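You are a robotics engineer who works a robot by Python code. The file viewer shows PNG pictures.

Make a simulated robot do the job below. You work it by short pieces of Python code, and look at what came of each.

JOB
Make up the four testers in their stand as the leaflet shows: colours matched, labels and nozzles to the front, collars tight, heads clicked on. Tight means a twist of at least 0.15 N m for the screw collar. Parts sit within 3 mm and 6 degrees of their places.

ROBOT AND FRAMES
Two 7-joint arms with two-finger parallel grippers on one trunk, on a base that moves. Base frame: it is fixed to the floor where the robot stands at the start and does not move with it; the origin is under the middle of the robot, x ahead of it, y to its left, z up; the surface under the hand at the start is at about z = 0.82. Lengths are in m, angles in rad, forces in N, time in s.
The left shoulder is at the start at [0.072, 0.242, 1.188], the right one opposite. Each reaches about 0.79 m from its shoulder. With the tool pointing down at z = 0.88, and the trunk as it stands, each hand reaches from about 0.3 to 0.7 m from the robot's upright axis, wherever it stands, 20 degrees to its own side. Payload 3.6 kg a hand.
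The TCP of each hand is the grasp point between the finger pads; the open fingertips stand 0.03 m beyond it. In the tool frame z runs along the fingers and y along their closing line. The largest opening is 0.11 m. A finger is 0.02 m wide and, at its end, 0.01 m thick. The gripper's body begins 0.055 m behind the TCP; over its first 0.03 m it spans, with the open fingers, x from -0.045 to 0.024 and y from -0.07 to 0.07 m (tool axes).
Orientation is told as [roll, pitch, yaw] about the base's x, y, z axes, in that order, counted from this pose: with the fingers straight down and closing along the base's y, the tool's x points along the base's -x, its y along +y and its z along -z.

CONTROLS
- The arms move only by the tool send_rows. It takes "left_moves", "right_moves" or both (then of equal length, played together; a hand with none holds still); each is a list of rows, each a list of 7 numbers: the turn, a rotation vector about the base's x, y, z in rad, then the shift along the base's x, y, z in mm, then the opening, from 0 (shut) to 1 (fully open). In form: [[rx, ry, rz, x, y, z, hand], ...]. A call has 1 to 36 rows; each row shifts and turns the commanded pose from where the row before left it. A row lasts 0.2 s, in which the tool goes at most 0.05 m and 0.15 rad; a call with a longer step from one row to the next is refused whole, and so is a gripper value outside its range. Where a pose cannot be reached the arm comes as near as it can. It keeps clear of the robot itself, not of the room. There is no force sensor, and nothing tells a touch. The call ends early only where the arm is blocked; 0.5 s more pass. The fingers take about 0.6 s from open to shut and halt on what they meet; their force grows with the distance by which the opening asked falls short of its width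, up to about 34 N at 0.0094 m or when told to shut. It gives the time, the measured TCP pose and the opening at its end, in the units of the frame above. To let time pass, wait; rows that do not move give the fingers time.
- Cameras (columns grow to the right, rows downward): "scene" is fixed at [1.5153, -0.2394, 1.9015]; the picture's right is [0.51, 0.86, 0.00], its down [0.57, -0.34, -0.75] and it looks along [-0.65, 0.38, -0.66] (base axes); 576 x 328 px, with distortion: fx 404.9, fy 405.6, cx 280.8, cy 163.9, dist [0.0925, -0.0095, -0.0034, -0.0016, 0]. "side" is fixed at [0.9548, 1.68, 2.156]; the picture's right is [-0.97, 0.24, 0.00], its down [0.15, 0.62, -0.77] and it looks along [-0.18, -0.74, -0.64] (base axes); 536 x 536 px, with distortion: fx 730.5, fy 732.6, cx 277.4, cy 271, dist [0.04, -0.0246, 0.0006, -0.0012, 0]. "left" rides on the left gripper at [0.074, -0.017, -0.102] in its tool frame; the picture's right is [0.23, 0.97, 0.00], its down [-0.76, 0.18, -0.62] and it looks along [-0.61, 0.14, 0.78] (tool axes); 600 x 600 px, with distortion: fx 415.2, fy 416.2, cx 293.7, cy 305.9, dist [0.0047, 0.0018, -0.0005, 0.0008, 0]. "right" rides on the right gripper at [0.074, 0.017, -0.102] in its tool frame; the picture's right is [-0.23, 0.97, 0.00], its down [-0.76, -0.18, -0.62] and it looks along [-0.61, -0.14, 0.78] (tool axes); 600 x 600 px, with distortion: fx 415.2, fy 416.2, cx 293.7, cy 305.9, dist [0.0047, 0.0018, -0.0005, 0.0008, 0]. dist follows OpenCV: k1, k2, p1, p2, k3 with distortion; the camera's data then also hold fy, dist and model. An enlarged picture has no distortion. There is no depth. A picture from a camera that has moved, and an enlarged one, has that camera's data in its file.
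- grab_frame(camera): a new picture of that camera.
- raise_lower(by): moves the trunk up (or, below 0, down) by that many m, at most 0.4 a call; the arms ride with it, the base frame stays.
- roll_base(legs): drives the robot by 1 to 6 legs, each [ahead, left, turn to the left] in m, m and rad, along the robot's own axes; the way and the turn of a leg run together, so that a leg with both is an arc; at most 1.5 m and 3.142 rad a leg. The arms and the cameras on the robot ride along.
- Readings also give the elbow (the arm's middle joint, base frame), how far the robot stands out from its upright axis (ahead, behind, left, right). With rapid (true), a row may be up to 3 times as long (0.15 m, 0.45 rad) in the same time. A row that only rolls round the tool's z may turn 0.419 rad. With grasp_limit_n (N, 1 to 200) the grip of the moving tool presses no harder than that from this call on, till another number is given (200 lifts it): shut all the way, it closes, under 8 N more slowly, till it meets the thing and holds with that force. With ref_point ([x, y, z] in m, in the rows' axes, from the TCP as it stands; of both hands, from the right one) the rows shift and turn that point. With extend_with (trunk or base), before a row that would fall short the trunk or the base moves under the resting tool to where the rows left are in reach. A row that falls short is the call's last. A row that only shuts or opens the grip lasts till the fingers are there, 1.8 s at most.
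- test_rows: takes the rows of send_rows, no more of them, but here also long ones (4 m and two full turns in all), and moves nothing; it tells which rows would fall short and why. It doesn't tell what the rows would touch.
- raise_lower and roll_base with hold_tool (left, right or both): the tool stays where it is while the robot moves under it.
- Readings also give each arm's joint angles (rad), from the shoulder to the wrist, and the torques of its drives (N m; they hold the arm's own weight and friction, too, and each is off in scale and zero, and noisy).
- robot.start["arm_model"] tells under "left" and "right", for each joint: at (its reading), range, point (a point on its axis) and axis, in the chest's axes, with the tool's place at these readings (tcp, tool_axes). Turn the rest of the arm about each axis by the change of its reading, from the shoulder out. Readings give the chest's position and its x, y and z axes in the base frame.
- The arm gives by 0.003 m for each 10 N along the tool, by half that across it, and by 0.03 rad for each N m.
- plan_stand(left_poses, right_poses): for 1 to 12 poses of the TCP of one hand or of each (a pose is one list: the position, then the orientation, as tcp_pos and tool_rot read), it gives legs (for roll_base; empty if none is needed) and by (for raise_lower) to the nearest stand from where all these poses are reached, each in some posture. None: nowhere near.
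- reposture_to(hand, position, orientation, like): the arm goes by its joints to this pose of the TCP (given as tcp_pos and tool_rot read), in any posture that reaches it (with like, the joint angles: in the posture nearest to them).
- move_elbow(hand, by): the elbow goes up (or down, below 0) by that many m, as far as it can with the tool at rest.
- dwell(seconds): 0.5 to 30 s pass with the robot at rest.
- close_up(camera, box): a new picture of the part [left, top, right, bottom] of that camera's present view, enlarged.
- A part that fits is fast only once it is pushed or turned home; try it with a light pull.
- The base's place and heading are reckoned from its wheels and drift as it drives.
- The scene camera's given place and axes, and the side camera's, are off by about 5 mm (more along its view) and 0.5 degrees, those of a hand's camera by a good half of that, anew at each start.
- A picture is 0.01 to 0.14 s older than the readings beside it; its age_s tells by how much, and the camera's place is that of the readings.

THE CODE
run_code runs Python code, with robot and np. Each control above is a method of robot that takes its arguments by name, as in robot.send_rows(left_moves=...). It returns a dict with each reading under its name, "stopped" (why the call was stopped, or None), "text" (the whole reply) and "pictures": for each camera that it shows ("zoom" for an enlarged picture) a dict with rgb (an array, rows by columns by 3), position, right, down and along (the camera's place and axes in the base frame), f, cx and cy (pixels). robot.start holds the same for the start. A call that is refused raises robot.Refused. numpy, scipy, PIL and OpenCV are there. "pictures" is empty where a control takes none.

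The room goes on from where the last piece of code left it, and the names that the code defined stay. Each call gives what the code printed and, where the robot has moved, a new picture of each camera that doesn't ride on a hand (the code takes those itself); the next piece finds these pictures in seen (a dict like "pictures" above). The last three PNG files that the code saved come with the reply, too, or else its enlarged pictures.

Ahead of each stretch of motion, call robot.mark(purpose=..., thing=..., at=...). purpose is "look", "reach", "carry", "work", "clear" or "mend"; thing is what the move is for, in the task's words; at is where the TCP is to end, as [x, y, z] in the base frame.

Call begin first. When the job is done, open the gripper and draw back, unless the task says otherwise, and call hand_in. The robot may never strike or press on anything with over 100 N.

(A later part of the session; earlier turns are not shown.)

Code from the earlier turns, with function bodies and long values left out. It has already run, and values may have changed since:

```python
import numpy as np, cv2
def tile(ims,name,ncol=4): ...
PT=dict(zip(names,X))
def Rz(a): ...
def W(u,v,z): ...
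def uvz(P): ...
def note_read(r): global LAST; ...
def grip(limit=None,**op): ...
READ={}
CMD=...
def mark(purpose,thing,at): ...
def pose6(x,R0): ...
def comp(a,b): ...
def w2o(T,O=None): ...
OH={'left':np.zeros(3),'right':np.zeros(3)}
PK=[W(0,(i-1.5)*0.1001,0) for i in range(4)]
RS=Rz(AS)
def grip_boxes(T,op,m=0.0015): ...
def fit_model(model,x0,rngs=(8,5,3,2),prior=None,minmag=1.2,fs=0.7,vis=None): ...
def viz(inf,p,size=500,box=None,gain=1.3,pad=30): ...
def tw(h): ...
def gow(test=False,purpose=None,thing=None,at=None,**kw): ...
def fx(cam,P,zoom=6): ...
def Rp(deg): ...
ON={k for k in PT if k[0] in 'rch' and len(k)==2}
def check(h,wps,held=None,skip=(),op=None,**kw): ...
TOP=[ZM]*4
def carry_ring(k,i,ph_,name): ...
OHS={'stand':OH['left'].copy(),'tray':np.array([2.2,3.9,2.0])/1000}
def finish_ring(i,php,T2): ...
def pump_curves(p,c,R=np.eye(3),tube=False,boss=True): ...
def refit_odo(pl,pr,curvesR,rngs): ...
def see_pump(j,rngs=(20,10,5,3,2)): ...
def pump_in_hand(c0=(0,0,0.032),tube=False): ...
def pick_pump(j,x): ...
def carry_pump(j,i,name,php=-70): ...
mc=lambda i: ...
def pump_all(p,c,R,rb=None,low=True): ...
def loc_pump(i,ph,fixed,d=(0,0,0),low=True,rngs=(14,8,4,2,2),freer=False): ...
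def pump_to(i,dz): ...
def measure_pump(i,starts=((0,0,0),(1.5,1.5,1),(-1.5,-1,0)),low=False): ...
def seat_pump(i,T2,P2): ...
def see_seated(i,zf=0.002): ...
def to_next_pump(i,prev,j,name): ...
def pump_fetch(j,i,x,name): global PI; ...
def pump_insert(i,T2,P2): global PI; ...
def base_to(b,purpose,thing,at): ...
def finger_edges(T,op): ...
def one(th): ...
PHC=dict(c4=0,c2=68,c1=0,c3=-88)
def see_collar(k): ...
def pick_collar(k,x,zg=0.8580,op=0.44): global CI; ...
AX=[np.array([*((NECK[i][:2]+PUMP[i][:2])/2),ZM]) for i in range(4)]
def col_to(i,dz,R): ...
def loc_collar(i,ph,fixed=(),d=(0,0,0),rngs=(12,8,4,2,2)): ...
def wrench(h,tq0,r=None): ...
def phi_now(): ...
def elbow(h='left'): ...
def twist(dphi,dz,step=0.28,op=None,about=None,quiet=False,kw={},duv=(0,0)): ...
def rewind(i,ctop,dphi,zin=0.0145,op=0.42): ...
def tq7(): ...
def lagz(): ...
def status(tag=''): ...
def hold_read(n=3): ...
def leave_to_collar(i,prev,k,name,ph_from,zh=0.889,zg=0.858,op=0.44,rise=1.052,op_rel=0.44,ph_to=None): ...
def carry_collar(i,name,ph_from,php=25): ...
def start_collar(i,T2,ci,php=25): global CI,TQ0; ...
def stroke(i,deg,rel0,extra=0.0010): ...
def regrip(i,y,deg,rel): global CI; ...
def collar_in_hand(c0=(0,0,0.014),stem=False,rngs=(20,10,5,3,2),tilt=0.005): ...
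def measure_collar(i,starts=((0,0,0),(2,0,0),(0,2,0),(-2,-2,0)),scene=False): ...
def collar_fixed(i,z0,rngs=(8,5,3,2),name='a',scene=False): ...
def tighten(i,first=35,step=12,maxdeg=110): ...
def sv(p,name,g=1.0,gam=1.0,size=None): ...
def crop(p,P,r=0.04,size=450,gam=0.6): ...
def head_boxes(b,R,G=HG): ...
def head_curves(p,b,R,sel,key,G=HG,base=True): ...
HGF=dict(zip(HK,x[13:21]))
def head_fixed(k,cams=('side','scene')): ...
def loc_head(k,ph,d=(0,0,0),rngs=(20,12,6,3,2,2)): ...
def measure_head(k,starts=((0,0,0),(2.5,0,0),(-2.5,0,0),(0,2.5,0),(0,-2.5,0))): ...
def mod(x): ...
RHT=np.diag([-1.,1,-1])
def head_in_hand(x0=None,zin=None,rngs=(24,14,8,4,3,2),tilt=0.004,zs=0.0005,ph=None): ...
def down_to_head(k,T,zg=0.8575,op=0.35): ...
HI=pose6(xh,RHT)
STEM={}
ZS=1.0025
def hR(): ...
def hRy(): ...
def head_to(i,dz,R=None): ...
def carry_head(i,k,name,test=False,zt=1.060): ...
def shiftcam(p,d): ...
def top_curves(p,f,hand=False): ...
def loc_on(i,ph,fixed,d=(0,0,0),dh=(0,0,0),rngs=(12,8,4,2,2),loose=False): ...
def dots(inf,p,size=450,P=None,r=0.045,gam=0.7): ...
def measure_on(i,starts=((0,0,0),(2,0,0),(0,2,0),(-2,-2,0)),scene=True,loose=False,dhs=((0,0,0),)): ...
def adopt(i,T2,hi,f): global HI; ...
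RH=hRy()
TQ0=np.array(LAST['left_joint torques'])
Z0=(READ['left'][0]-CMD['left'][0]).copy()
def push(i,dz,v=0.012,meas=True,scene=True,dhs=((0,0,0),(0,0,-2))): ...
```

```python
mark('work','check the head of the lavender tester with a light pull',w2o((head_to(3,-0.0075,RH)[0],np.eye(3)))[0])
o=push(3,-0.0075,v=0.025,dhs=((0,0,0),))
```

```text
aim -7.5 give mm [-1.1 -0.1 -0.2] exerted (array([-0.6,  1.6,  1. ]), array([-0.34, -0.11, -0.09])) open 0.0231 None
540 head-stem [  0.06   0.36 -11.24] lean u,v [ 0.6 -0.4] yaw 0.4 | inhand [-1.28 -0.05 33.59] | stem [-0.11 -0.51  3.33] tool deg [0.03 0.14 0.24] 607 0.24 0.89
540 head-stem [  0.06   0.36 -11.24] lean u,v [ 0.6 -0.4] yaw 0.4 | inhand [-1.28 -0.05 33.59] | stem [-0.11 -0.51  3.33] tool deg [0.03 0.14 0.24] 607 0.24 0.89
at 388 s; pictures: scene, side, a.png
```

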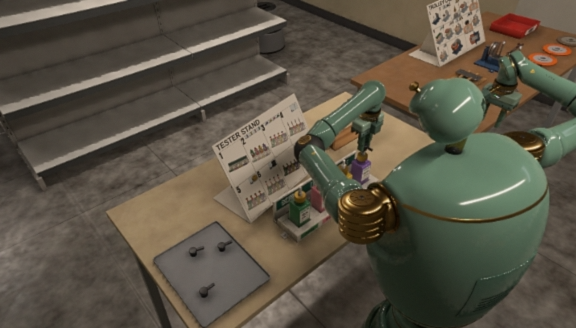

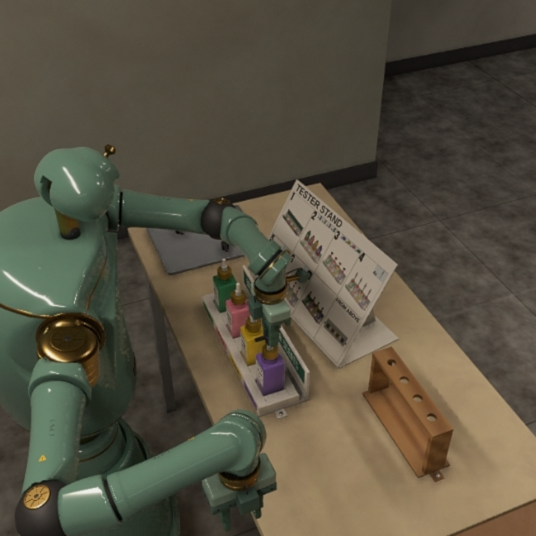

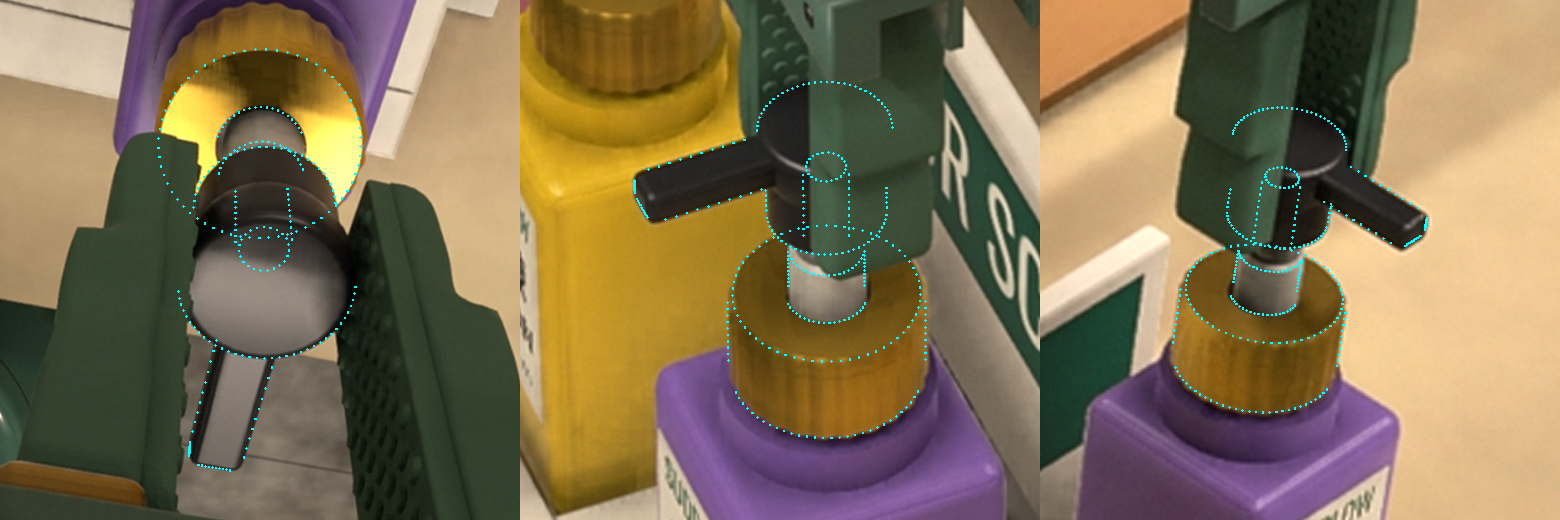

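```python
mark('carry','set the lavender tester back down',w2o((head_to(3,-0.0115,RH)[0],np.eye(3)))[0])
o=push(3,-0.012,v=0.015,dhs=((0,0,0),))
assert abs(o[2][2]-ZS)<0.0006
OHS['stand']=OH['left'].copy(); TOP[3]=1.015
print(head_fixed('h4')[0])
r=leave_to_collar(3,'head of the lavender tester','h4','second head',-180,zh=0.892,zg=0.8575,op=0.35,rise=1.064,op_rel=0.35); status()
Th=measure_head('h4')
```

```text
aim -12.0 give mm [-0.3 -0.5  0.6] exerted (array([ 0.5,  0.5, -2.6]), array([-0.03,  0.04, -0.05])) open 0.0231 None
545 head-stem [  0.05   0.4  -11.25] lean u,v [ 0.6 -0.4] yaw 0.4 | inhand [-1.27 -0.06 33.57] | stem [-0.12 -0.23 -0.03] tool deg [0.04 0.12 0.19] 612 0.24 0.89
544 head-stem [  0.05   0.4  -11.25] lean u,v [ 0.6 -0.4] yaw 0.4 | inhand [-1.27 -0.06 33.57] | stem [-0.12 -0.23 -0.02] tool deg [0.04 0.13 0.19] 611 0.24 0.89
h4 moved since start [ 0.04 -0.12  0.  ] 0.24 167 0.97
[ 0.0001 -0.0001  0.0042]
left read [0.6441 0.5853 1.0254] -cmd mm [ 3.   0.7 -0.5] rot [-0.004  0.003  0.002] open 0.0384 q [ 1.53 -0.03 -1.25  1.41  2.21 -2.37 -0.64] tq [13.7, -1.84, 5.33, 0.73, 0.0, -0.24, -0.05]
t 388.9 stopped None
clear mm left {'b0': (31, 21), 'b1': (31, 15), 'b2': (31, 8)}
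TEST 24 rows: every row is in reach
left read [ 0.8155 -0.0791  0.8922] -cmd mm [ 1.5  0.3 -1.6] rot [-0.003 -0.001  0.002] open 0.0384 q [ 1.42  1.83 -1.71  1.76  1.94 -1.35 -1.02] tq [2.24, 2.08, 5.49, -0.59, -0.03, -0.25, 0.04]
t 394.7 stopped None
 phi -90 tq7 0.04 lag 0.002 q7 -1.018 err [ 1.5  0.3 -1.6] open 0.0384 elbow [ 0.273 -0.551  1.201] None
86 deg [-0.01 -0.01 -3.24] tool-head [-1.89 -0.25 67.1 ] head in tool [-0.38 -1.86 67.1 ] 93 0.19 0.92
86 deg [-0.01 -0.01 -3.25] tool-head [-1.89 -0.25 67.1 ] head in tool [-0.38 -1.86 67.11] 93 0.2 0.92
94 deg [-0.03 -0.02 -0.18] tool-head [-1.88 -0.3  67.03] head in tool [-0.36 -1.86 67.03] 105 0.19 0.9
86 deg [-0.01 -0.01 -3.25] tool-head [-1.89 -0.25 67.1 ] head in tool [-0.38 -1.86 67.1 ] 93 0.2 0.92
94 deg [-0.03 -0.01 -0.18] tool-head [-1.88 -0.3  67.03] head in tool [-0.36 -1.86 67.03] 105 0.19 0.9
h4 moved since start [-0.07  0.21  0.  ] 0.01 102 0.98
at 395 s; pictures: scene, side, a.png
```

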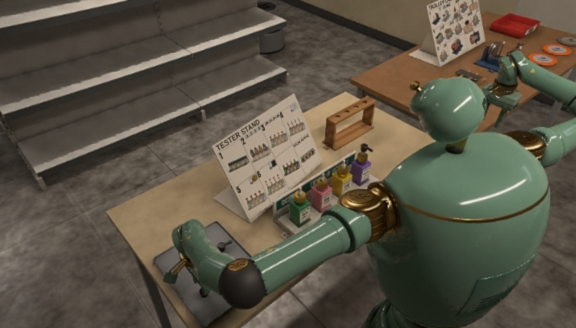

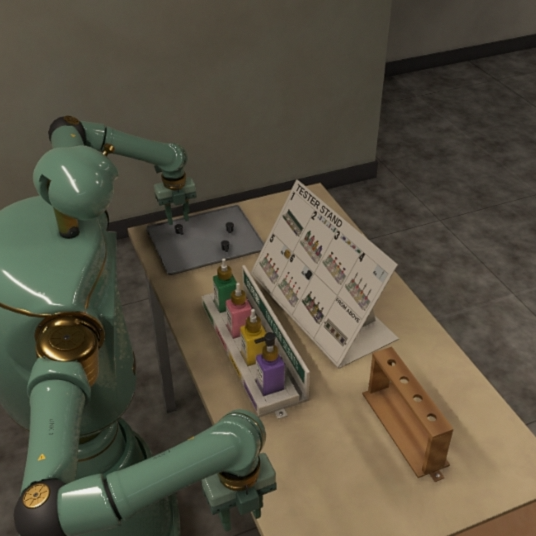

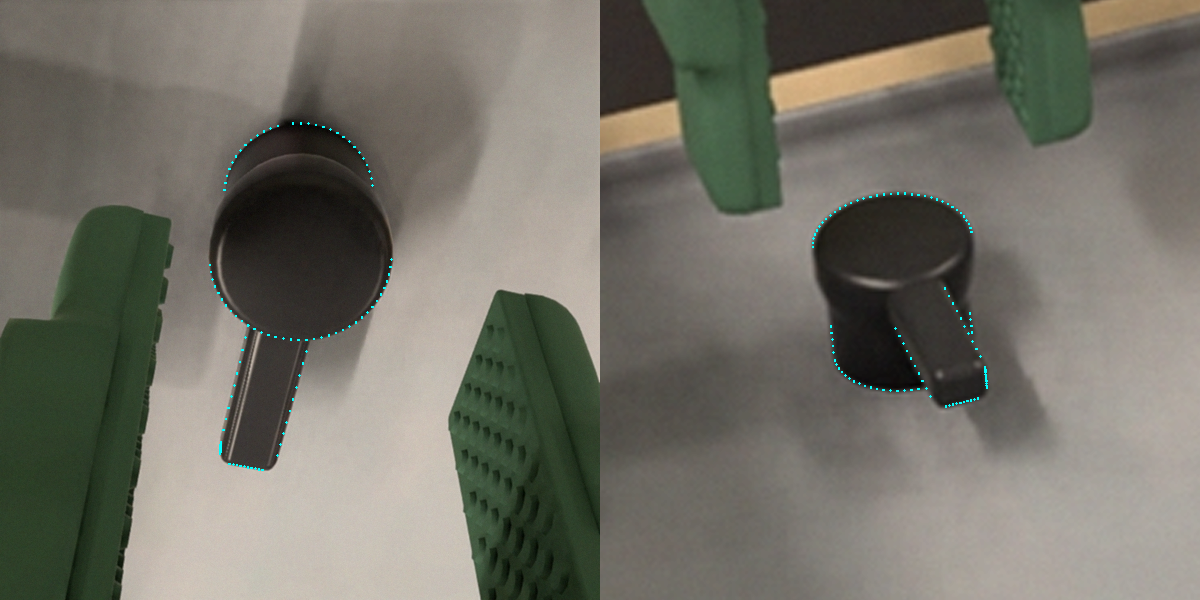

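```python
def final_head(i,cams=('side','scene'),name='b'):
    f0=np.array([*AX[i][:2],ZS]); ps=[fx(c,f0-[0,0,0.012]) for c in cams]; sel={}; gb=grip_boxes(tw('left'),LAST['left_opening'],0.002)
    def mod(x):
        f=f0+x[:3]; b=f+x[3:6]+[0,0,-0.0112]; R=RS@Rz(x[6]); hb=head_boxes(b,R); out=[]
        for n,p in enumerate(ps):
            out+=[(p,C,o+gb) for C,o in head_curves(p,b,R,sel,n,HGF)]+[(p,C,o+gb+hb) for C,o in top_curves(p,f)]
        return out
    x,inf=fit_model(mod,np.zeros(7),rngs=(8,5,3,2),prior=lambda x:x/np.array([.002,.002,.003,.0005,.0005,.003,.2]))
    print(i,'stem',np.round(RS.T@(f0+x[:3]-np.array([*PK[i][:2],ZS]))*1000,2),'head on stem',np.round(RS.T@(x[3:6]+[0,0,-0.0112])*1000,2),'nozzle yaw',round(np.degrees(x[6]),1),inf['n'],inf['inl'])
    return [viz(inf,p,400,pad=40,gain=1.6) for p in ps]
tile(final_head(3),'b',2)
xh,inf=down_to_head('h4',Th)
```

```text
3 stem [-0.45  0.6  -0.13] head on stem [  0.33   0.4  -11.2 ] nozzle yaw 0.3 550 0.93
true-read [ 0.4  1.2 -1.4] OH [ 3.6  2.6 -2.3]
left read [ 0.82   -0.0783  0.8578] -cmd mm [ 5.9  1.6 -2. ] rot [-0.003 -0.001  0.002] open 0.0384 q [ 1.38  1.78 -1.79  1.72  1.89 -1.21 -1.06] tq [2.38, 3.07, 5.04, -0.36, -0.06, -0.2, -0.02]
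t 395.9 stopped None
head in hand [-0.05  1.48 32.63] deg [ 0.02 -0.01 -0.05] z by reading 33.0 105 0.15 0.9
at 396 s; pictures: scene, side, b.png, a.png
```

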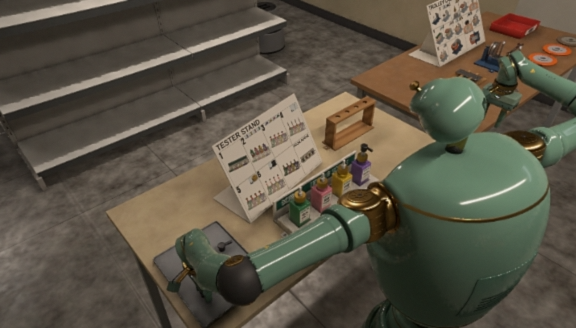

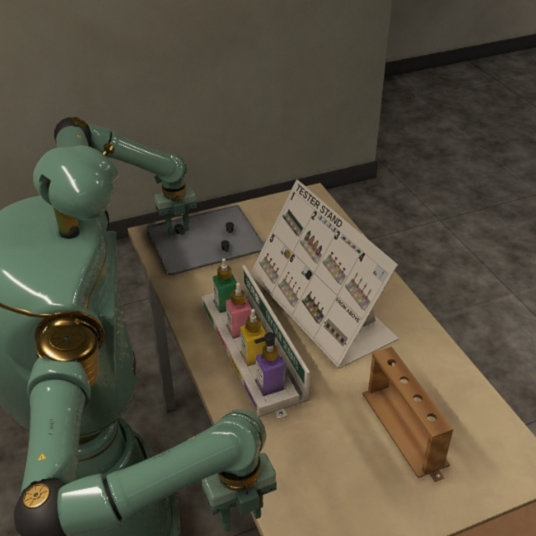

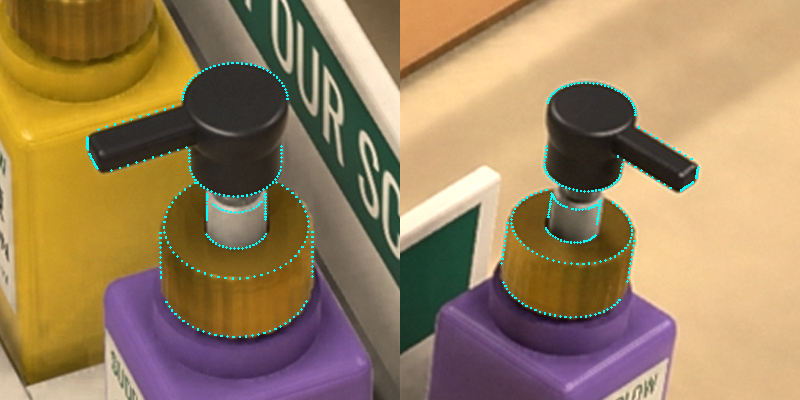

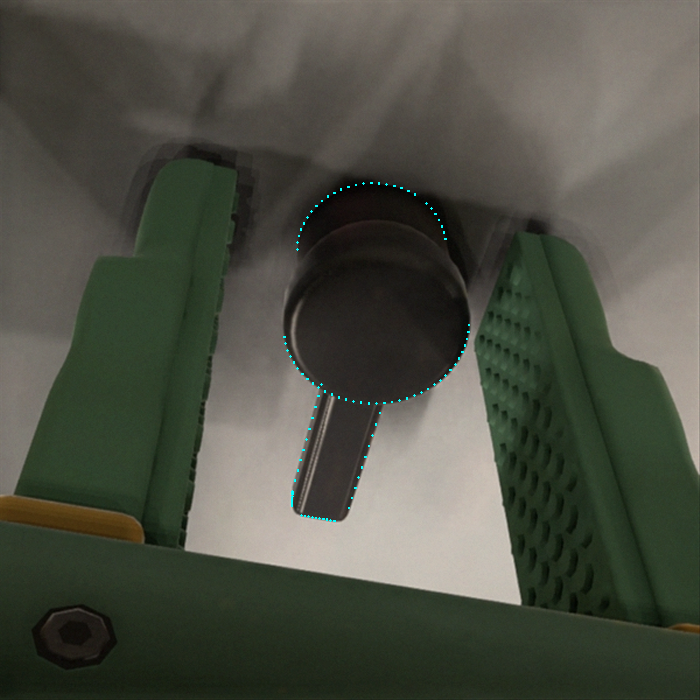

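```python
def close_on_head(k,xh):
    global HI
    if abs(xh[1])>0.0007 or abs(xh[0])>0.0015:
        T=tw('left'); gow(test=None,v=0.02,quiet=True,left=[(T[0]+T[1]@[xh[0]*0.8,xh[1]*0.9,0],T[1],0.28)])
        xh=np.array(xh); xh[0]*=0.2
    r=grip(limit=30,left=0); x0=np.array(xh); x0[1]=0
    x,inf,ph=head_in_hand(x0,zin=xh[2]-0.0003,tilt=0.01); HI=pose6(x,RHT); ON.discard(k)
    pD=fx('side',PT[k]); tile([viz(inf,ph,600,(0,0,600,600),gain=2.2),crop(pD,PT[k],0.05,600)],'a',2); return x
xh=close_on_head('h4',xh)
y=collar_fixed(2,0.005,scene=True,name='b'); STEM[2]=np.array([y[3],y[4],ZS])
```

```text
left read [ 0.8178 -0.0787  0.8584] -cmd mm [ 5.   1.5 -1.4] rot [-0.003 -0.002  0.002] open 0.0236 q [ 1.38  1.78 -1.78  1.72  1.89 -1.22 -1.06] tq [2.88, 3.0, 5.06, -0.56, -0.05, -0.2, 0.0]
t 397.3 stopped None
head in hand [ 0.19 -0.3  32.53] deg [ 0.01  0.24 -0.34] z by reading 32.3 60 0.17 0.83
   collar top [ 0.04 -0.83  4.89] pump lifted -0.07 REL 4.96 381 0.82
at 397 s; pictures: scene, side, a.png, b.png
```

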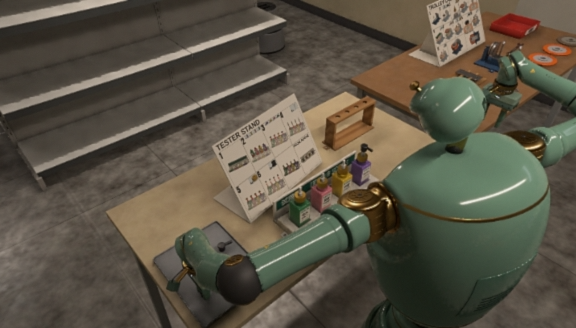

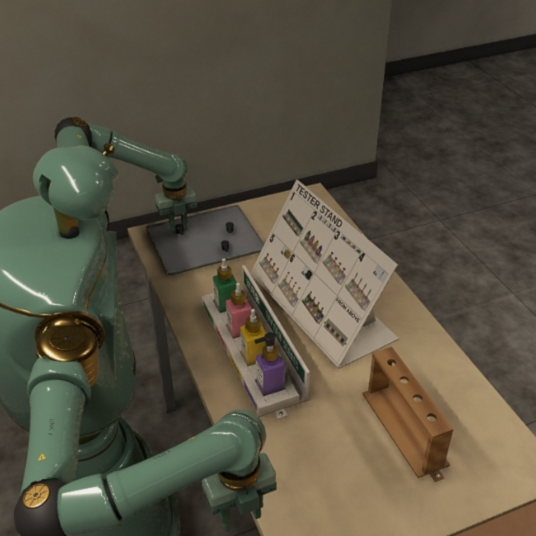

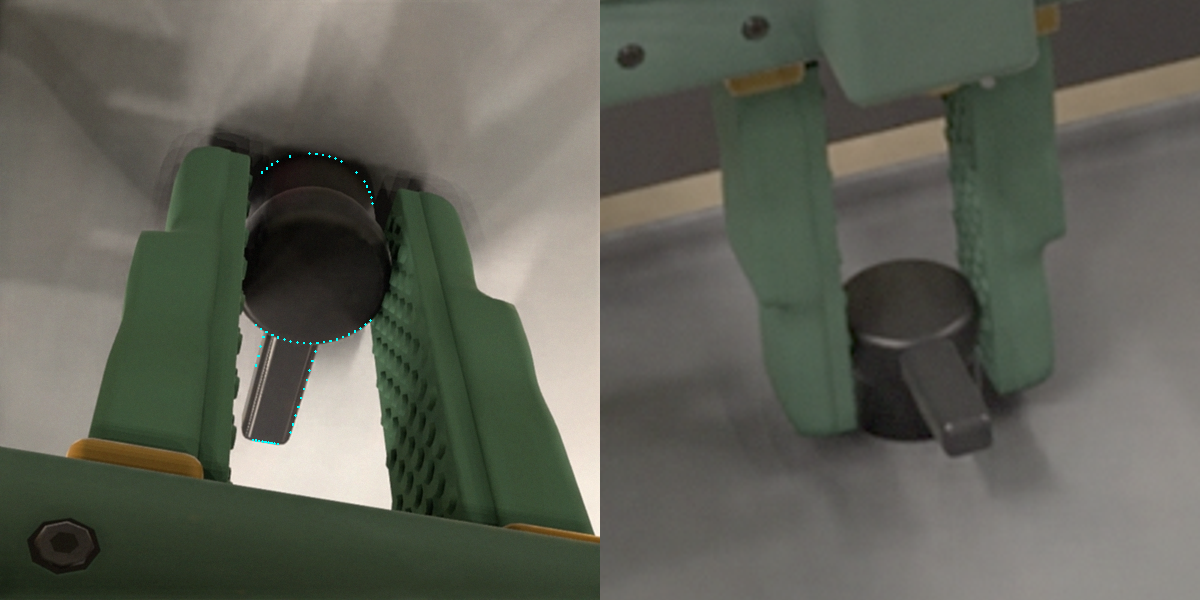

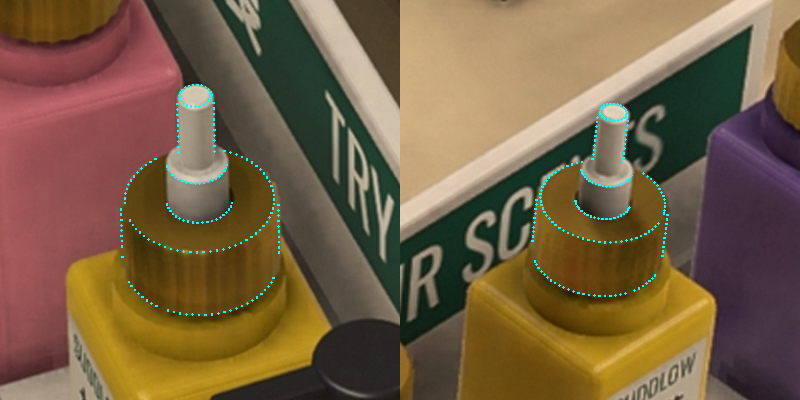

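```python
def carry_head(i,k,name,test=False,zt=1.060,dz=0.008):
    hv,R=head_to(i,dz); f0=PHC[k]
    old=OH['left'].copy(); OH['left']=OHS['stand'].copy(); T=tw('left')
    L1=0.2; L2=abs(uvz(hv)[1]+0.27); f=L1/(L1+L2)
    wl=[(T[0]+[0,0,0.045],T[1],0,0.12),(W(-0.02,-0.27,zt),Rp(f0+(-180-f0)*f),0),(np.array([*hv[:2],zt+0.002]),R,0),(hv,R,0,0.05)]
    m=check('left',wl,held=(np.array([-0.012,0,0.0225]),[0.024,0.012,0.0115]),op=0.024,skip=(i,),blend=[0.03,0.05,0.01]); assert m>0.012
    r=gow(test=test,purpose='carry',thing=name,at=head_to(i,-0.011)[0],blend=[0.03,0.05,0.01],left=wl)
    if test: OH['left']=old
    return r
r=carry_head(2,'h4','second head onto the lemon tester'); status()
T2,hi,f=measure_on(2)
```

```text
clear mm left {'b0': (23, 34), 'b1': (24, 43)}
TEST 21 rows: every row is in reach
left read [0.6709 0.4887 1.0434] -cmd mm [ 4.7  1.6 -1.4] rot [-0.007  0.003  0.002] open 0.0236 q [ 1.6   0.3  -1.29  1.8   2.38 -2.34 -0.56] tq [12.53, -0.44, 5.64, 0.11, -0.05, -0.2, 0.0]
t 402.7 stopped None
 phi -180 tq7 0.0 lag 0.002 q7 -0.56 err [ 4.7  1.6 -1.4] open 0.0236 elbow [-0.014 -0.227  1.159] None
576 head-stem [ 0.85 -1.02  6.03] lean u,v [ 0.3 -0. ] yaw 0.3 | inhand [-0.41 -0.13 33.01] | stem [-0.3   0.68  0.05] tool deg [0.01 0.13 0.29] 678 0.33 0.85
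583 head-stem [ 0.85 -1.02  6.03] lean u,v [ 0.3 -0. ] yaw 0.3 | inhand [-0.41 -0.13 33.01] | stem [-0.3   0.68  0.05] tool deg [0.01 0.13 0.29] 678 0.33 0.86
576 head-stem [ 0.85 -1.01  6.03] lean u,v [ 0.3 -0. ] yaw 0.3 | inhand [-0.41 -0.13 33.01] | stem [-0.3   0.68  0.05] tool deg [0.01 0.13 0.29] 678 0.33 0.85
583 head-stem [ 0.85 -1.02  6.03] lean u,v [ 0.3 -0. ] yaw 0.3 | inhand [-0.41 -0.13 33.01] | stem [-0.3   0.68  0.05] tool deg [0.01 0.13 0.29] 678 0.33 0.86
at 403 s; pictures: scene, side, a.png
```

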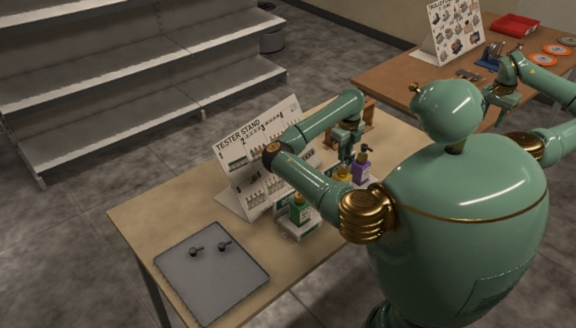

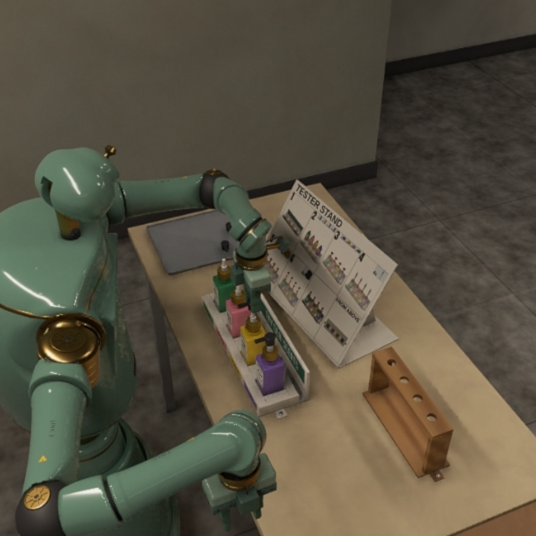

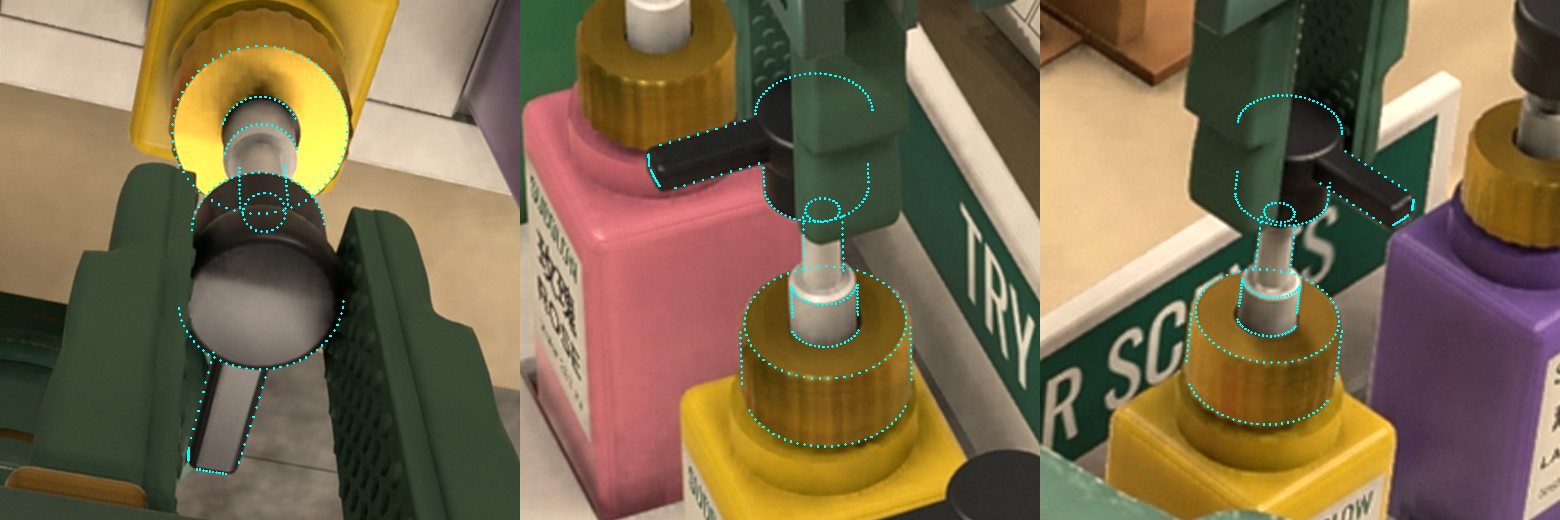

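```python
def press_head(i,name,T2,hi,f,scene=True):
    global RH,TQ0,Z0
    adopt(i,T2,hi,f); RH=hRy()
    gow(test=None,v=0.02,quiet=True,left=[(*head_to(i,0.0015,RH),0)])
    T2,hi,f=measure_on(i,((0,0,0),(1,1,0)),scene=scene); TQ0=np.array(LAST['left_joint torques']); b,_=comp(T2,hi)
    if np.linalg.norm((b-f)[:2])>0.0010: print('OFF'); return False,(T2,hi,f)
    adopt(i,T2,hi,f); Z0=(READ['left'][0]-CMD['left'][0]).copy(); OHS['stand']=OH['left'].copy()
    mark('work','press the head onto the %s tester'%name,w2o((head_to(i,-0.011,RH)[0],np.eye(3)))[0])
    r=gow(test=None,v=0.016,quiet=True,blend=0.001,left=[(*head_to(i,-0.021,RH),0)])
    e=(READ['left'][0]-CMD['left'][0]-Z0)*1000; print('give mm',np.round(e,1),'exerted',wrench('left',TQ0),r['stopped'])
    o=measure_on(i,((0,0,e[2]),(0,0,e[2]+1)),scene=scene,loose=True); b,_=comp(o[0],o[1])
    return abs(b[2]-o[2][2]+0.0114)<0.0007,o
ok,o=press_head(2,'lemon',T2,hi,f); print(ok)
```

```text
564 head-stem [-0.51  0.    2.15] lean u,v [ 0.3 -0. ] yaw 0.3 | inhand [-0.43 -0.14 33.05] | stem [-0.07  0.03  0.01] tool deg [0.02 0.11 0.28] 664 0.27 0.85
564 head-stem [-0.51  0.    2.15] lean u,v [ 0.3 -0. ] yaw 0.3 | inhand [-0.43 -0.14 33.05] | stem [-0.07  0.03  0.01] tool deg [0.02 0.11 0.28] 664 0.27 0.85
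give mm [-0.7  0.3  9. ] exerted (array([  1.5,   1. , -17.6]), array([0.17, 0.04, 0.  ])) None
491 head-stem [  0.12  -0.39 -11.49] lean u,v [ 0.4 -0.3] yaw 0.4 | inhand [-0.5  -0.15 33.14] | stem [ 0.    0.65 -0.09] tool deg [0.22 0.3  0.33] 571 0.29 0.86
492 head-stem [  0.13  -0.39 -11.49] lean u,v [ 0.4 -0.3] yaw 0.4 | inhand [-0.51 -0.14 33.14] | stem [ 0.    0.65 -0.07] tool deg [0.22 0.31 0.33] 572 0.28 0.86
True
at 405 s; pictures: scene, side, a.png
```

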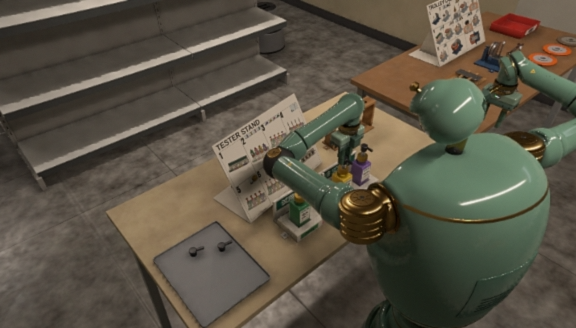

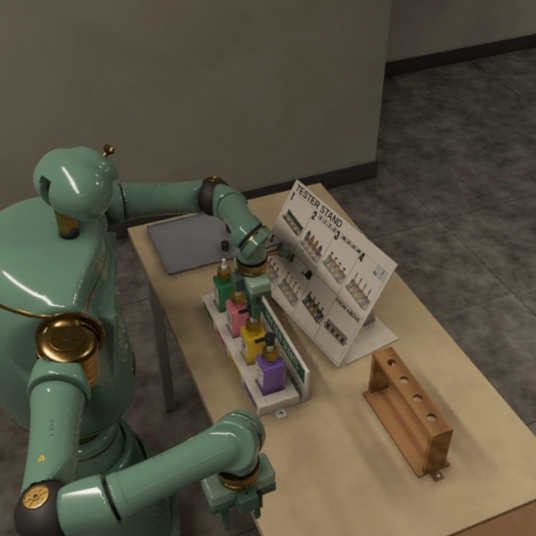

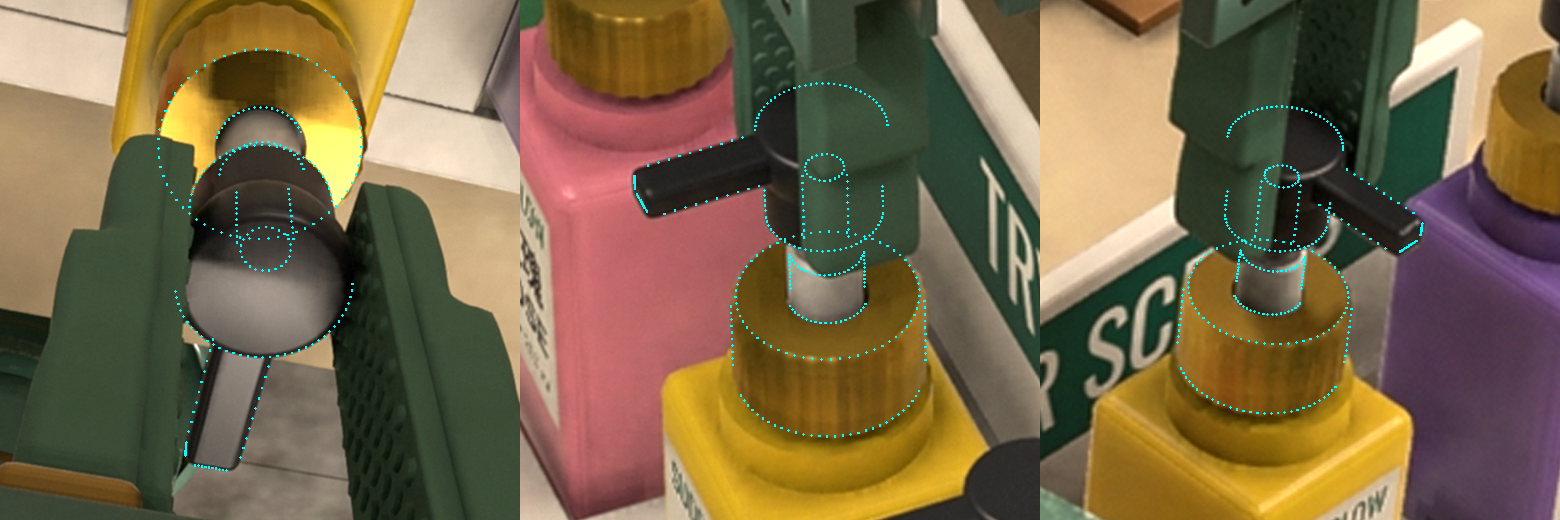

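```python
def pull_check(i,name,scene=True):
    mark('work','check the head of the %s tester with a light pull'%name,w2o((head_to(i,-0.008,RH)[0],np.eye(3)))[0])
    o=push(i,-0.008,v=0.025,scene=scene,dhs=((0,0,0),)); b,_=comp(o[0],o[1])
    if not(abs(b[2]-o[2][2]+0.0112)<0.0005 and o[2][2]-ZS>0.0015): print('NOT SURE'); return False
    mark('carry','set the %s tester back down'%name,w2o((head_to(i,-0.0115,RH)[0],np.eye(3)))[0])
    o=push(i,-0.012,v=0.015,scene=scene,dhs=((0,0,0),)); TOP[i]=1.015
    return abs(o[2][2]-ZS)<0.0006
ok=pull_check(2,'lemon'); print(ok)
if ok:
    head_fixed('h2')
    r=leave_to_collar(2,'head of the lemon tester','h2','third head',-180,zh=0.892,zg=0.8575,op=0.35,rise=1.062,op_rel=0.35); status()
    Th=measure_head('h2'); tile(final_head(2),'b',2)
```

```text
aim -8.0 give mm [-1.4 -0.5 -1.3] exerted (array([-0.4,  1.8,  1.6]), array([-0.4 , -0.07, -0.1 ])) open 0.0236 None
498 head-stem [  0.17  -0.42 -11.23] lean u,v [ 0.4 -0.2] yaw 0.4 | inhand [-0.49 -0.13 33.12] | stem [0.32 0.22 2.69] tool deg [0.12 0.16 0.38] 572 0.28 0.87
497 head-stem [  0.17  -0.42 -11.23] lean u,v [ 0.4 -0.2] yaw 0.4 | inhand [-0.49 -0.13 33.12] | stem [0.32 0.22 2.7 ] tool deg [0.12 0.17 0.38] 571 0.27 0.87
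aim -12.0 give mm [-0.3  2.  -0.1] exerted (array([0.5, 1.3, 0.4]), array([-0.11,  0.08, -0.07])) open 0.0236 None
473 head-stem [  0.22  -0.33 -11.37] lean u,v [ 0.2 -0.2] yaw 0.4 | inhand [-0.51 -0.12 33.15] | stem [0.37 0.87 0.18] tool deg [0.16 0.08 0.39] 570 0.3 0.83
473 head-stem [  0.22  -0.33 -11.36] lean u,v [ 0.2 -0.2] yaw 0.4 | inhand [-0.51 -0.12 33.15] | stem [0.37 0.87 0.19] tool deg [0.15 0.08 0.39] 570 0.3 0.83
True
h2 moved since start [ 0.13 -0.14  0.  ] 0.13 204 0.98
left read [0.6687 0.4903 1.0247] -cmd mm [ 3.2  2.3 -1.4] rot [-0.007  0.004  0.001] open 0.0383 q [ 1.54  0.3  -1.28  1.79  2.32 -2.34 -0.57] tq [12.6, -1.12, 5.66, 0.29, -0.05, -0.21, -0.02]
t 407.7 stopped None
clear mm left {'b0': (29, 19), 'b1': (29, 12)}
TEST 19 rows: every row is in reach
left read [0.6907 0.0265 0.8948] -cmd mm [5.  3.3 0.3] rot [-0.002 -0.003 -0.001] open 0.0383 q [ 1.19  1.45 -1.32  1.73  1.92 -1.57 -0.78] tq [7.4, 3.52, 5.76, -0.11, -0.06, -0.29, 0.04]
t 412.5 stopped None
 phi -102 tq7 0.04 lag -0.001 q7 -0.784 err [5.  3.3 0.3] open 0.0383 elbow [ 0.167 -0.522  1.159] None
95 deg [ 0.05 -0.02 -0.5 ] tool-head [ 1.41  1.8  68.72] head in tool [ 2.13  1.   68.72] 106 0.16 0.9
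87 deg [ 0.05 -0.02 -3.56] tool-head [ 1.51  1.72 68.73] head in tool [ 2.13  1.   68.73] 96 0.2 0.91
78 deg [ 0.03 -0.02  2.39] tool-head [ 1.31  1.92 68.65] head in tool [ 2.15  0.99 68.65] 86 0.14 0.91
95 deg [ 0.05 -0.02 -0.5 ] tool-head [ 1.41  1.8  68.72] head in tool [ 2.13  1.   68.72] 106 0.16 0.9
42 deg [-0.01 -0.01  0.01] tool-head [ 0.76 -1.31 64.88] head in tool [-1.13  1.02 64.88] 58 0.45 0.72
h2 moved since start [ 0.1  -0.03  0.  ] 0.16 107 1.0
2 stem [-0.04  0.54 -0.09] head on stem [  0.28  -0.3  -11.2 ] nozzle yaw 0.3 546 0.9
at 413 s; pictures: scene, side, a.png, b.png
```

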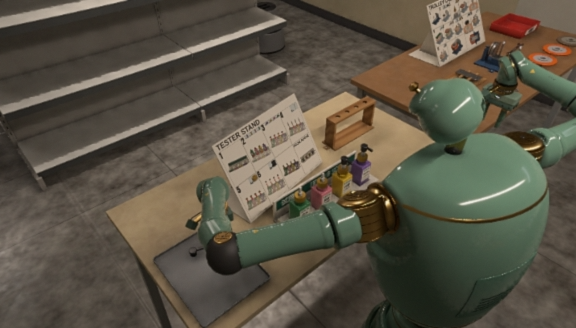

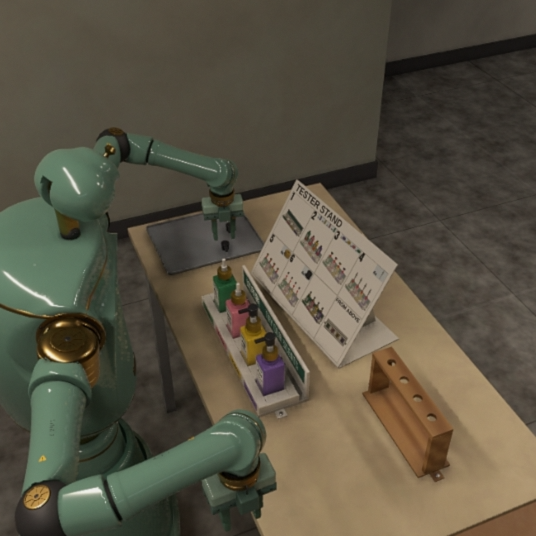

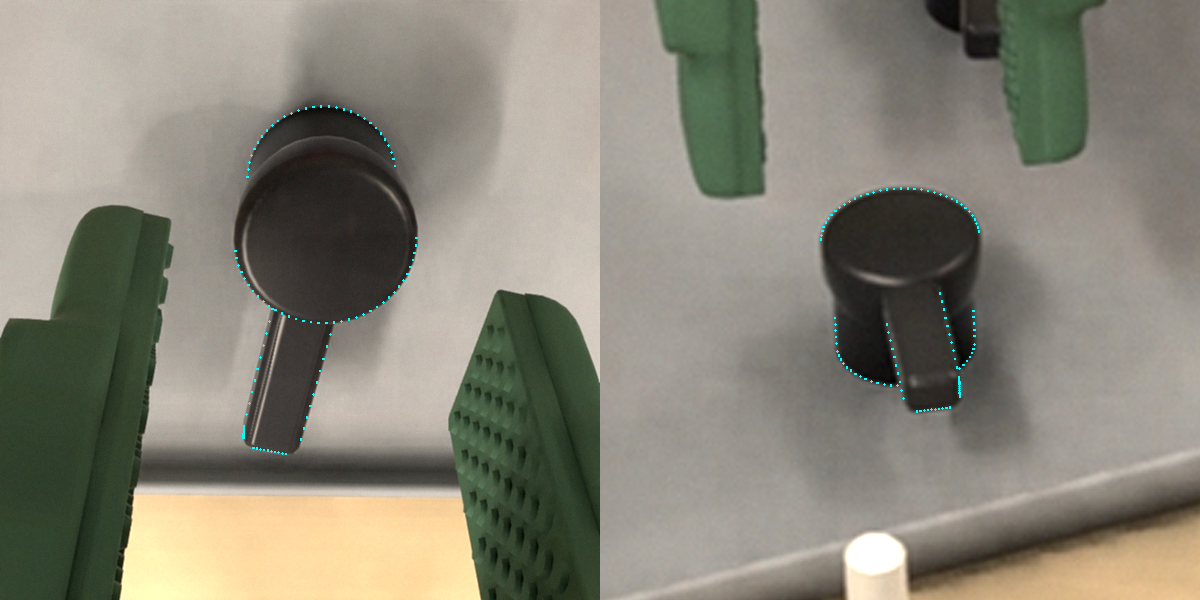

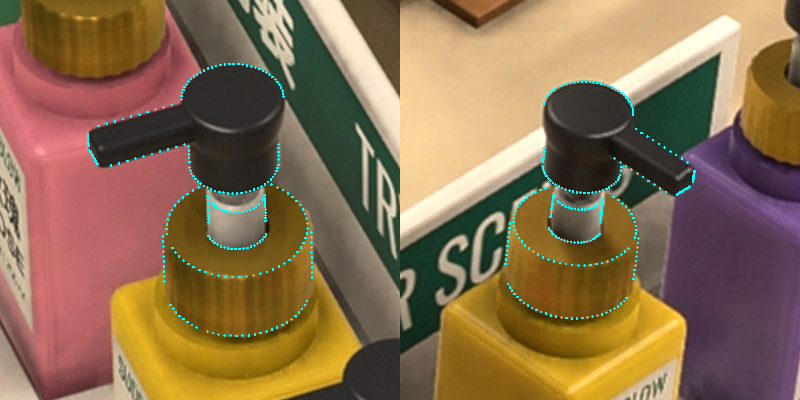

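```python
xh,inf=down_to_head('h2',Th)
assert inf['inl']>0.75 and np.hypot(xh[0],xh[1])<0.004
xh=close_on_head('h2',xh)
y=collar_fixed(1,0.005,scene=True,name='b'); STEM[1]=np.array([y[3],y[4],ZS])
```

```text
true-read [-0.8  0.6 -2.3] OH [ 3.9  3.  -2.9]
left read [0.6889 0.025  0.8583] -cmd mm [ 3.7  3.3 -2.1] rot [-0.002 -0.003 -0.001] open 0.0383 q [ 1.13  1.41 -1.34  1.67  1.86 -1.46 -0.84] tq [7.03, 4.5, 5.52, 0.16, -0.06, -0.14, -0.06]
t 413.7 stopped None
head in hand [ 0.46 -0.21 32.87] deg [-0.05 -0.09 -3.91] z by reading 33.5 98 0.19 0.83
left read [0.6886 0.0245 0.8588] -cmd mm [ 3.4  2.8 -1.6] rot [-0.002 -0.004 -0.001] open 0.0231 q [ 1.13  1.41 -1.34  1.67  1.86 -1.46 -0.84] tq [6.93, 4.1, 5.47, -0.04, -0.08, -0.21, 0.0]
t 414.9 stopped None
head in hand [ 0.57 -0.27 32.94] deg [ 0.02 -0.17  0.09] z by reading 32.6 57 0.13 0.89
   collar top [-0.3  -0.3   4.88] pump lifted -0.12 REL 4.99 383 0.81
at 415 s; pictures: scene, side, a.png, b.png
```

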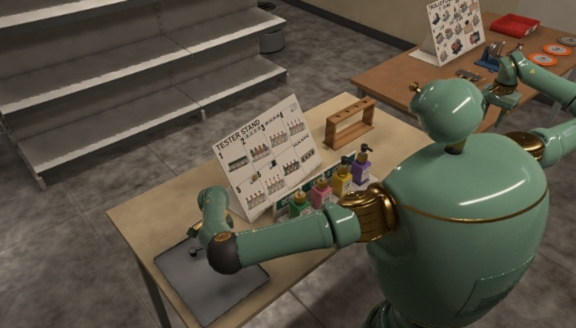

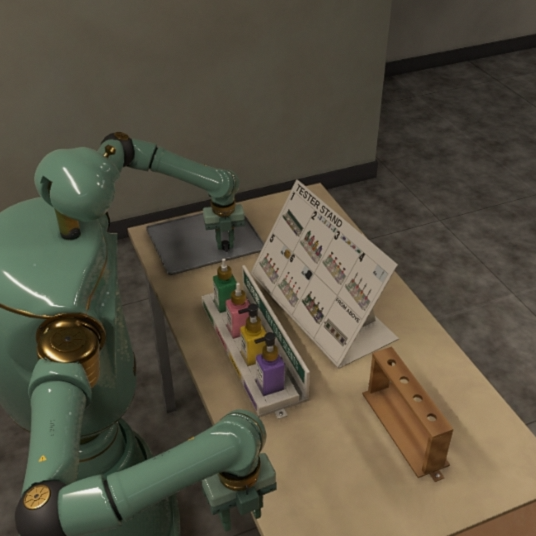

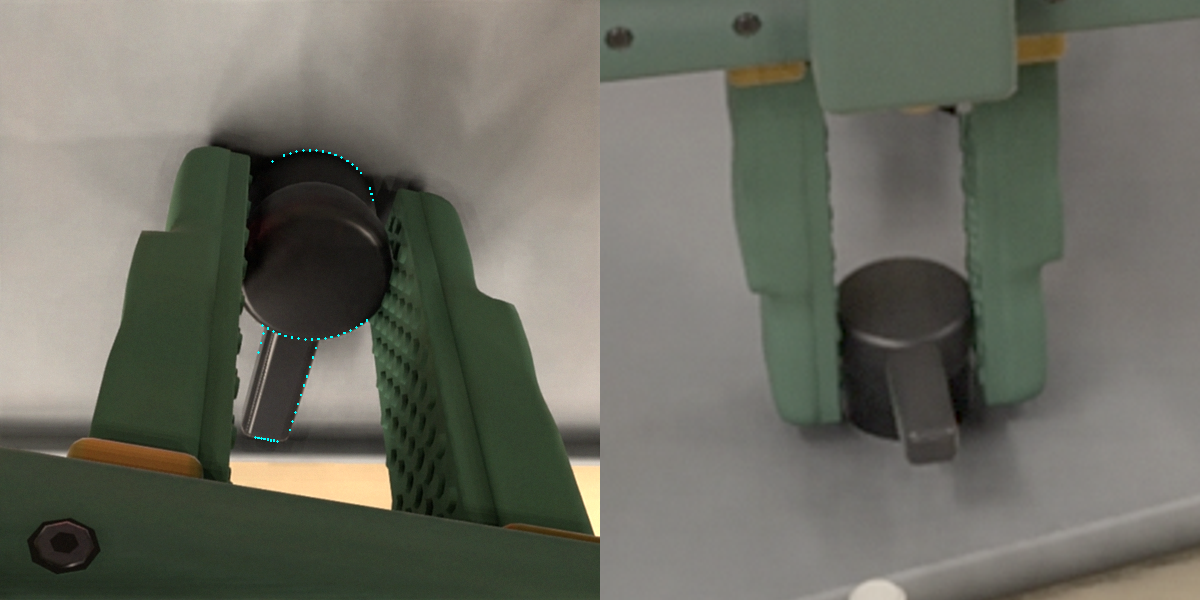

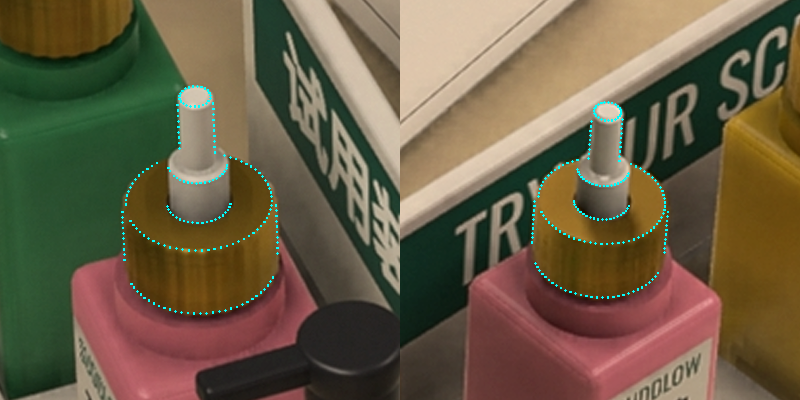

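```python
r=carry_head(1,'h2','third head onto the rose tester',dz=0.009); status()
b,_=comp(tw('left'),HI); tile([crop(fx('scene',b),b,0.05,500)],'b',1)
T2,hi,f=measure_on(1,scene=False)
```

```text
clear mm left {'b0': (24, 37)}
TEST 17 rows: every row is in reach
left read [0.6929 0.3925 1.0457] -cmd mm [ 3.2  1.9 -1.3] rot [-0.003  0.001  0.005] open 0.0231 q [ 1.59  0.62 -1.26  2.06  2.44 -2.32 -0.6 ] tq [11.63, -0.18, 5.6, -0.01, -0.04, -0.21, 0.0]
t 418.7 stopped None
 phi -180 tq7 0.0 lag 0.005 q7 -0.604 err [ 3.2  1.9 -1.3] open 0.0231 elbow [ 0.   -0.33  1.16] None
379 head-stem [0.16 1.59 8.77] lean u,v [1.4 0.2] yaw -0.5 | inhand [ 0.23 -0.08 33.72] | stem [-0.01  0.2  -0.02] tool deg [-0.15 -0.02  0.42] 436 0.34 0.87
379 head-stem [0.16 1.59 8.77] lean u,v [1.4 0.2] yaw -0.5 | inhand [ 0.22 -0.08 33.73] | stem [-0.01  0.2  -0.02] tool deg [-0.15 -0.02  0.42] 436 0.34 0.87
376 head-stem [0.16 1.59 8.78] lean u,v [1.4 0.2] yaw -0.5 | inhand [ 0.22 -0.08 33.73] | stem [-0.01  0.19 -0.02] tool deg [-0.15 -0.02  0.42] 437 0.35 0.86
374 head-stem [0.15 1.6  8.76] lean u,v [1.4 0.2] yaw -0.5 | inhand [ 0.22 -0.08 33.72] | stem [-0.03  0.22 -0.02] tool deg [-0.16 -0.04  0.41] 435 0.34 0.86
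at 419 s; pictures: scene, side, b.png, a.png
```

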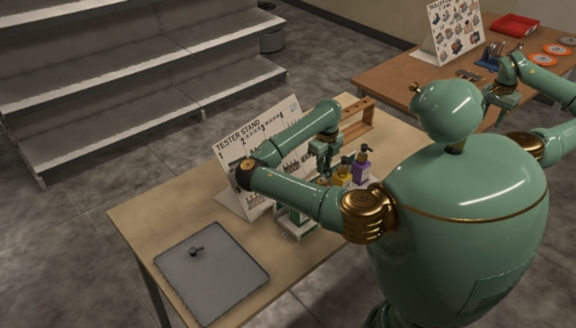

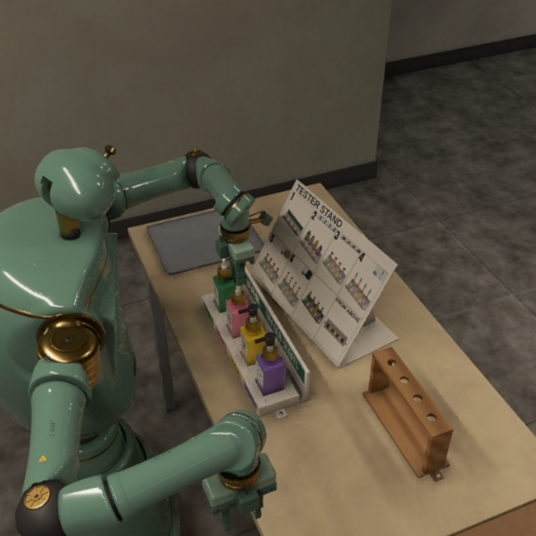

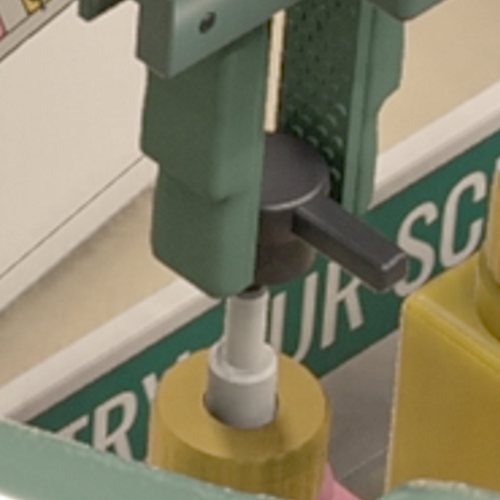

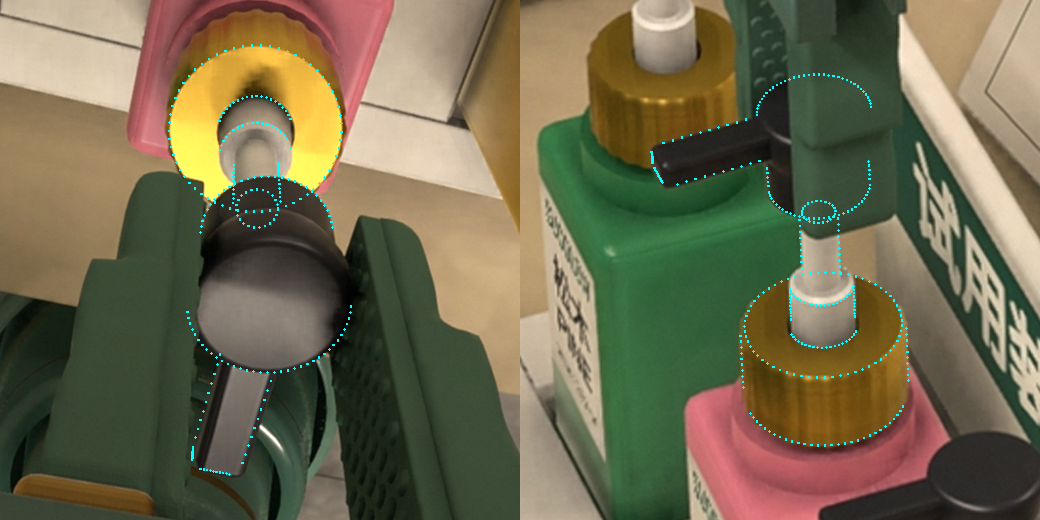

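```python
T2,hi,f=measure_on(1,scene=True)
ok,o=press_head(1,'rose',T2,hi,f); print(ok)
```

```text
594 head-stem [0.27 1.6  8.89] lean u,v [1.  0.3] yaw 0.9 | inhand [ 0.11 -0.04 33.87] | stem [ 0.05  0.14 -0.01] tool deg [-0.16  0.03  0.42] 683 0.42 0.87
594 head-stem [0.27 1.6  8.9 ] lean u,v [1.1 0.3] yaw 0.9 | inhand [ 0.11 -0.04 33.87] | stem [ 0.05  0.14 -0.01] tool deg [-0.16  0.03  0.42] 683 0.42 0.87
593 head-stem [0.27 1.6  8.89] lean u,v [1.  0.3] yaw 0.9 | inhand [ 0.11 -0.04 33.87] | stem [ 0.05  0.13 -0.01] tool deg [-0.15  0.03  0.42] 682 0.42 0.87
581 head-stem [0.25 1.61 8.89] lean u,v [1.  0.2] yaw 0.8 | inhand [ 0.14 -0.07 33.81] | stem [ 0.04  0.19 -0.  ] tool deg [-0.18  0.02  0.41] 676 0.42 0.86
558 head-stem [-0.45 -0.9   1.64] lean u,v [1.7 0.2] yaw -0.6 | inhand [ 0.13 -0.07 33.87] | stem [0.13 0.1  0.03] tool deg [-0.23  0.1   0.43] 641 0.37 0.87
557 head-stem [-0.45 -0.9   1.65] lean u,v [1.7 0.2] yaw -0.7 | inhand [ 0.14 -0.07 33.86] | stem [0.13 0.1  0.03] tool deg [-0.24  0.1   0.43] 640 0.38 0.87
OFF
False
at 420 s; pictures: scene, side, a.png
```

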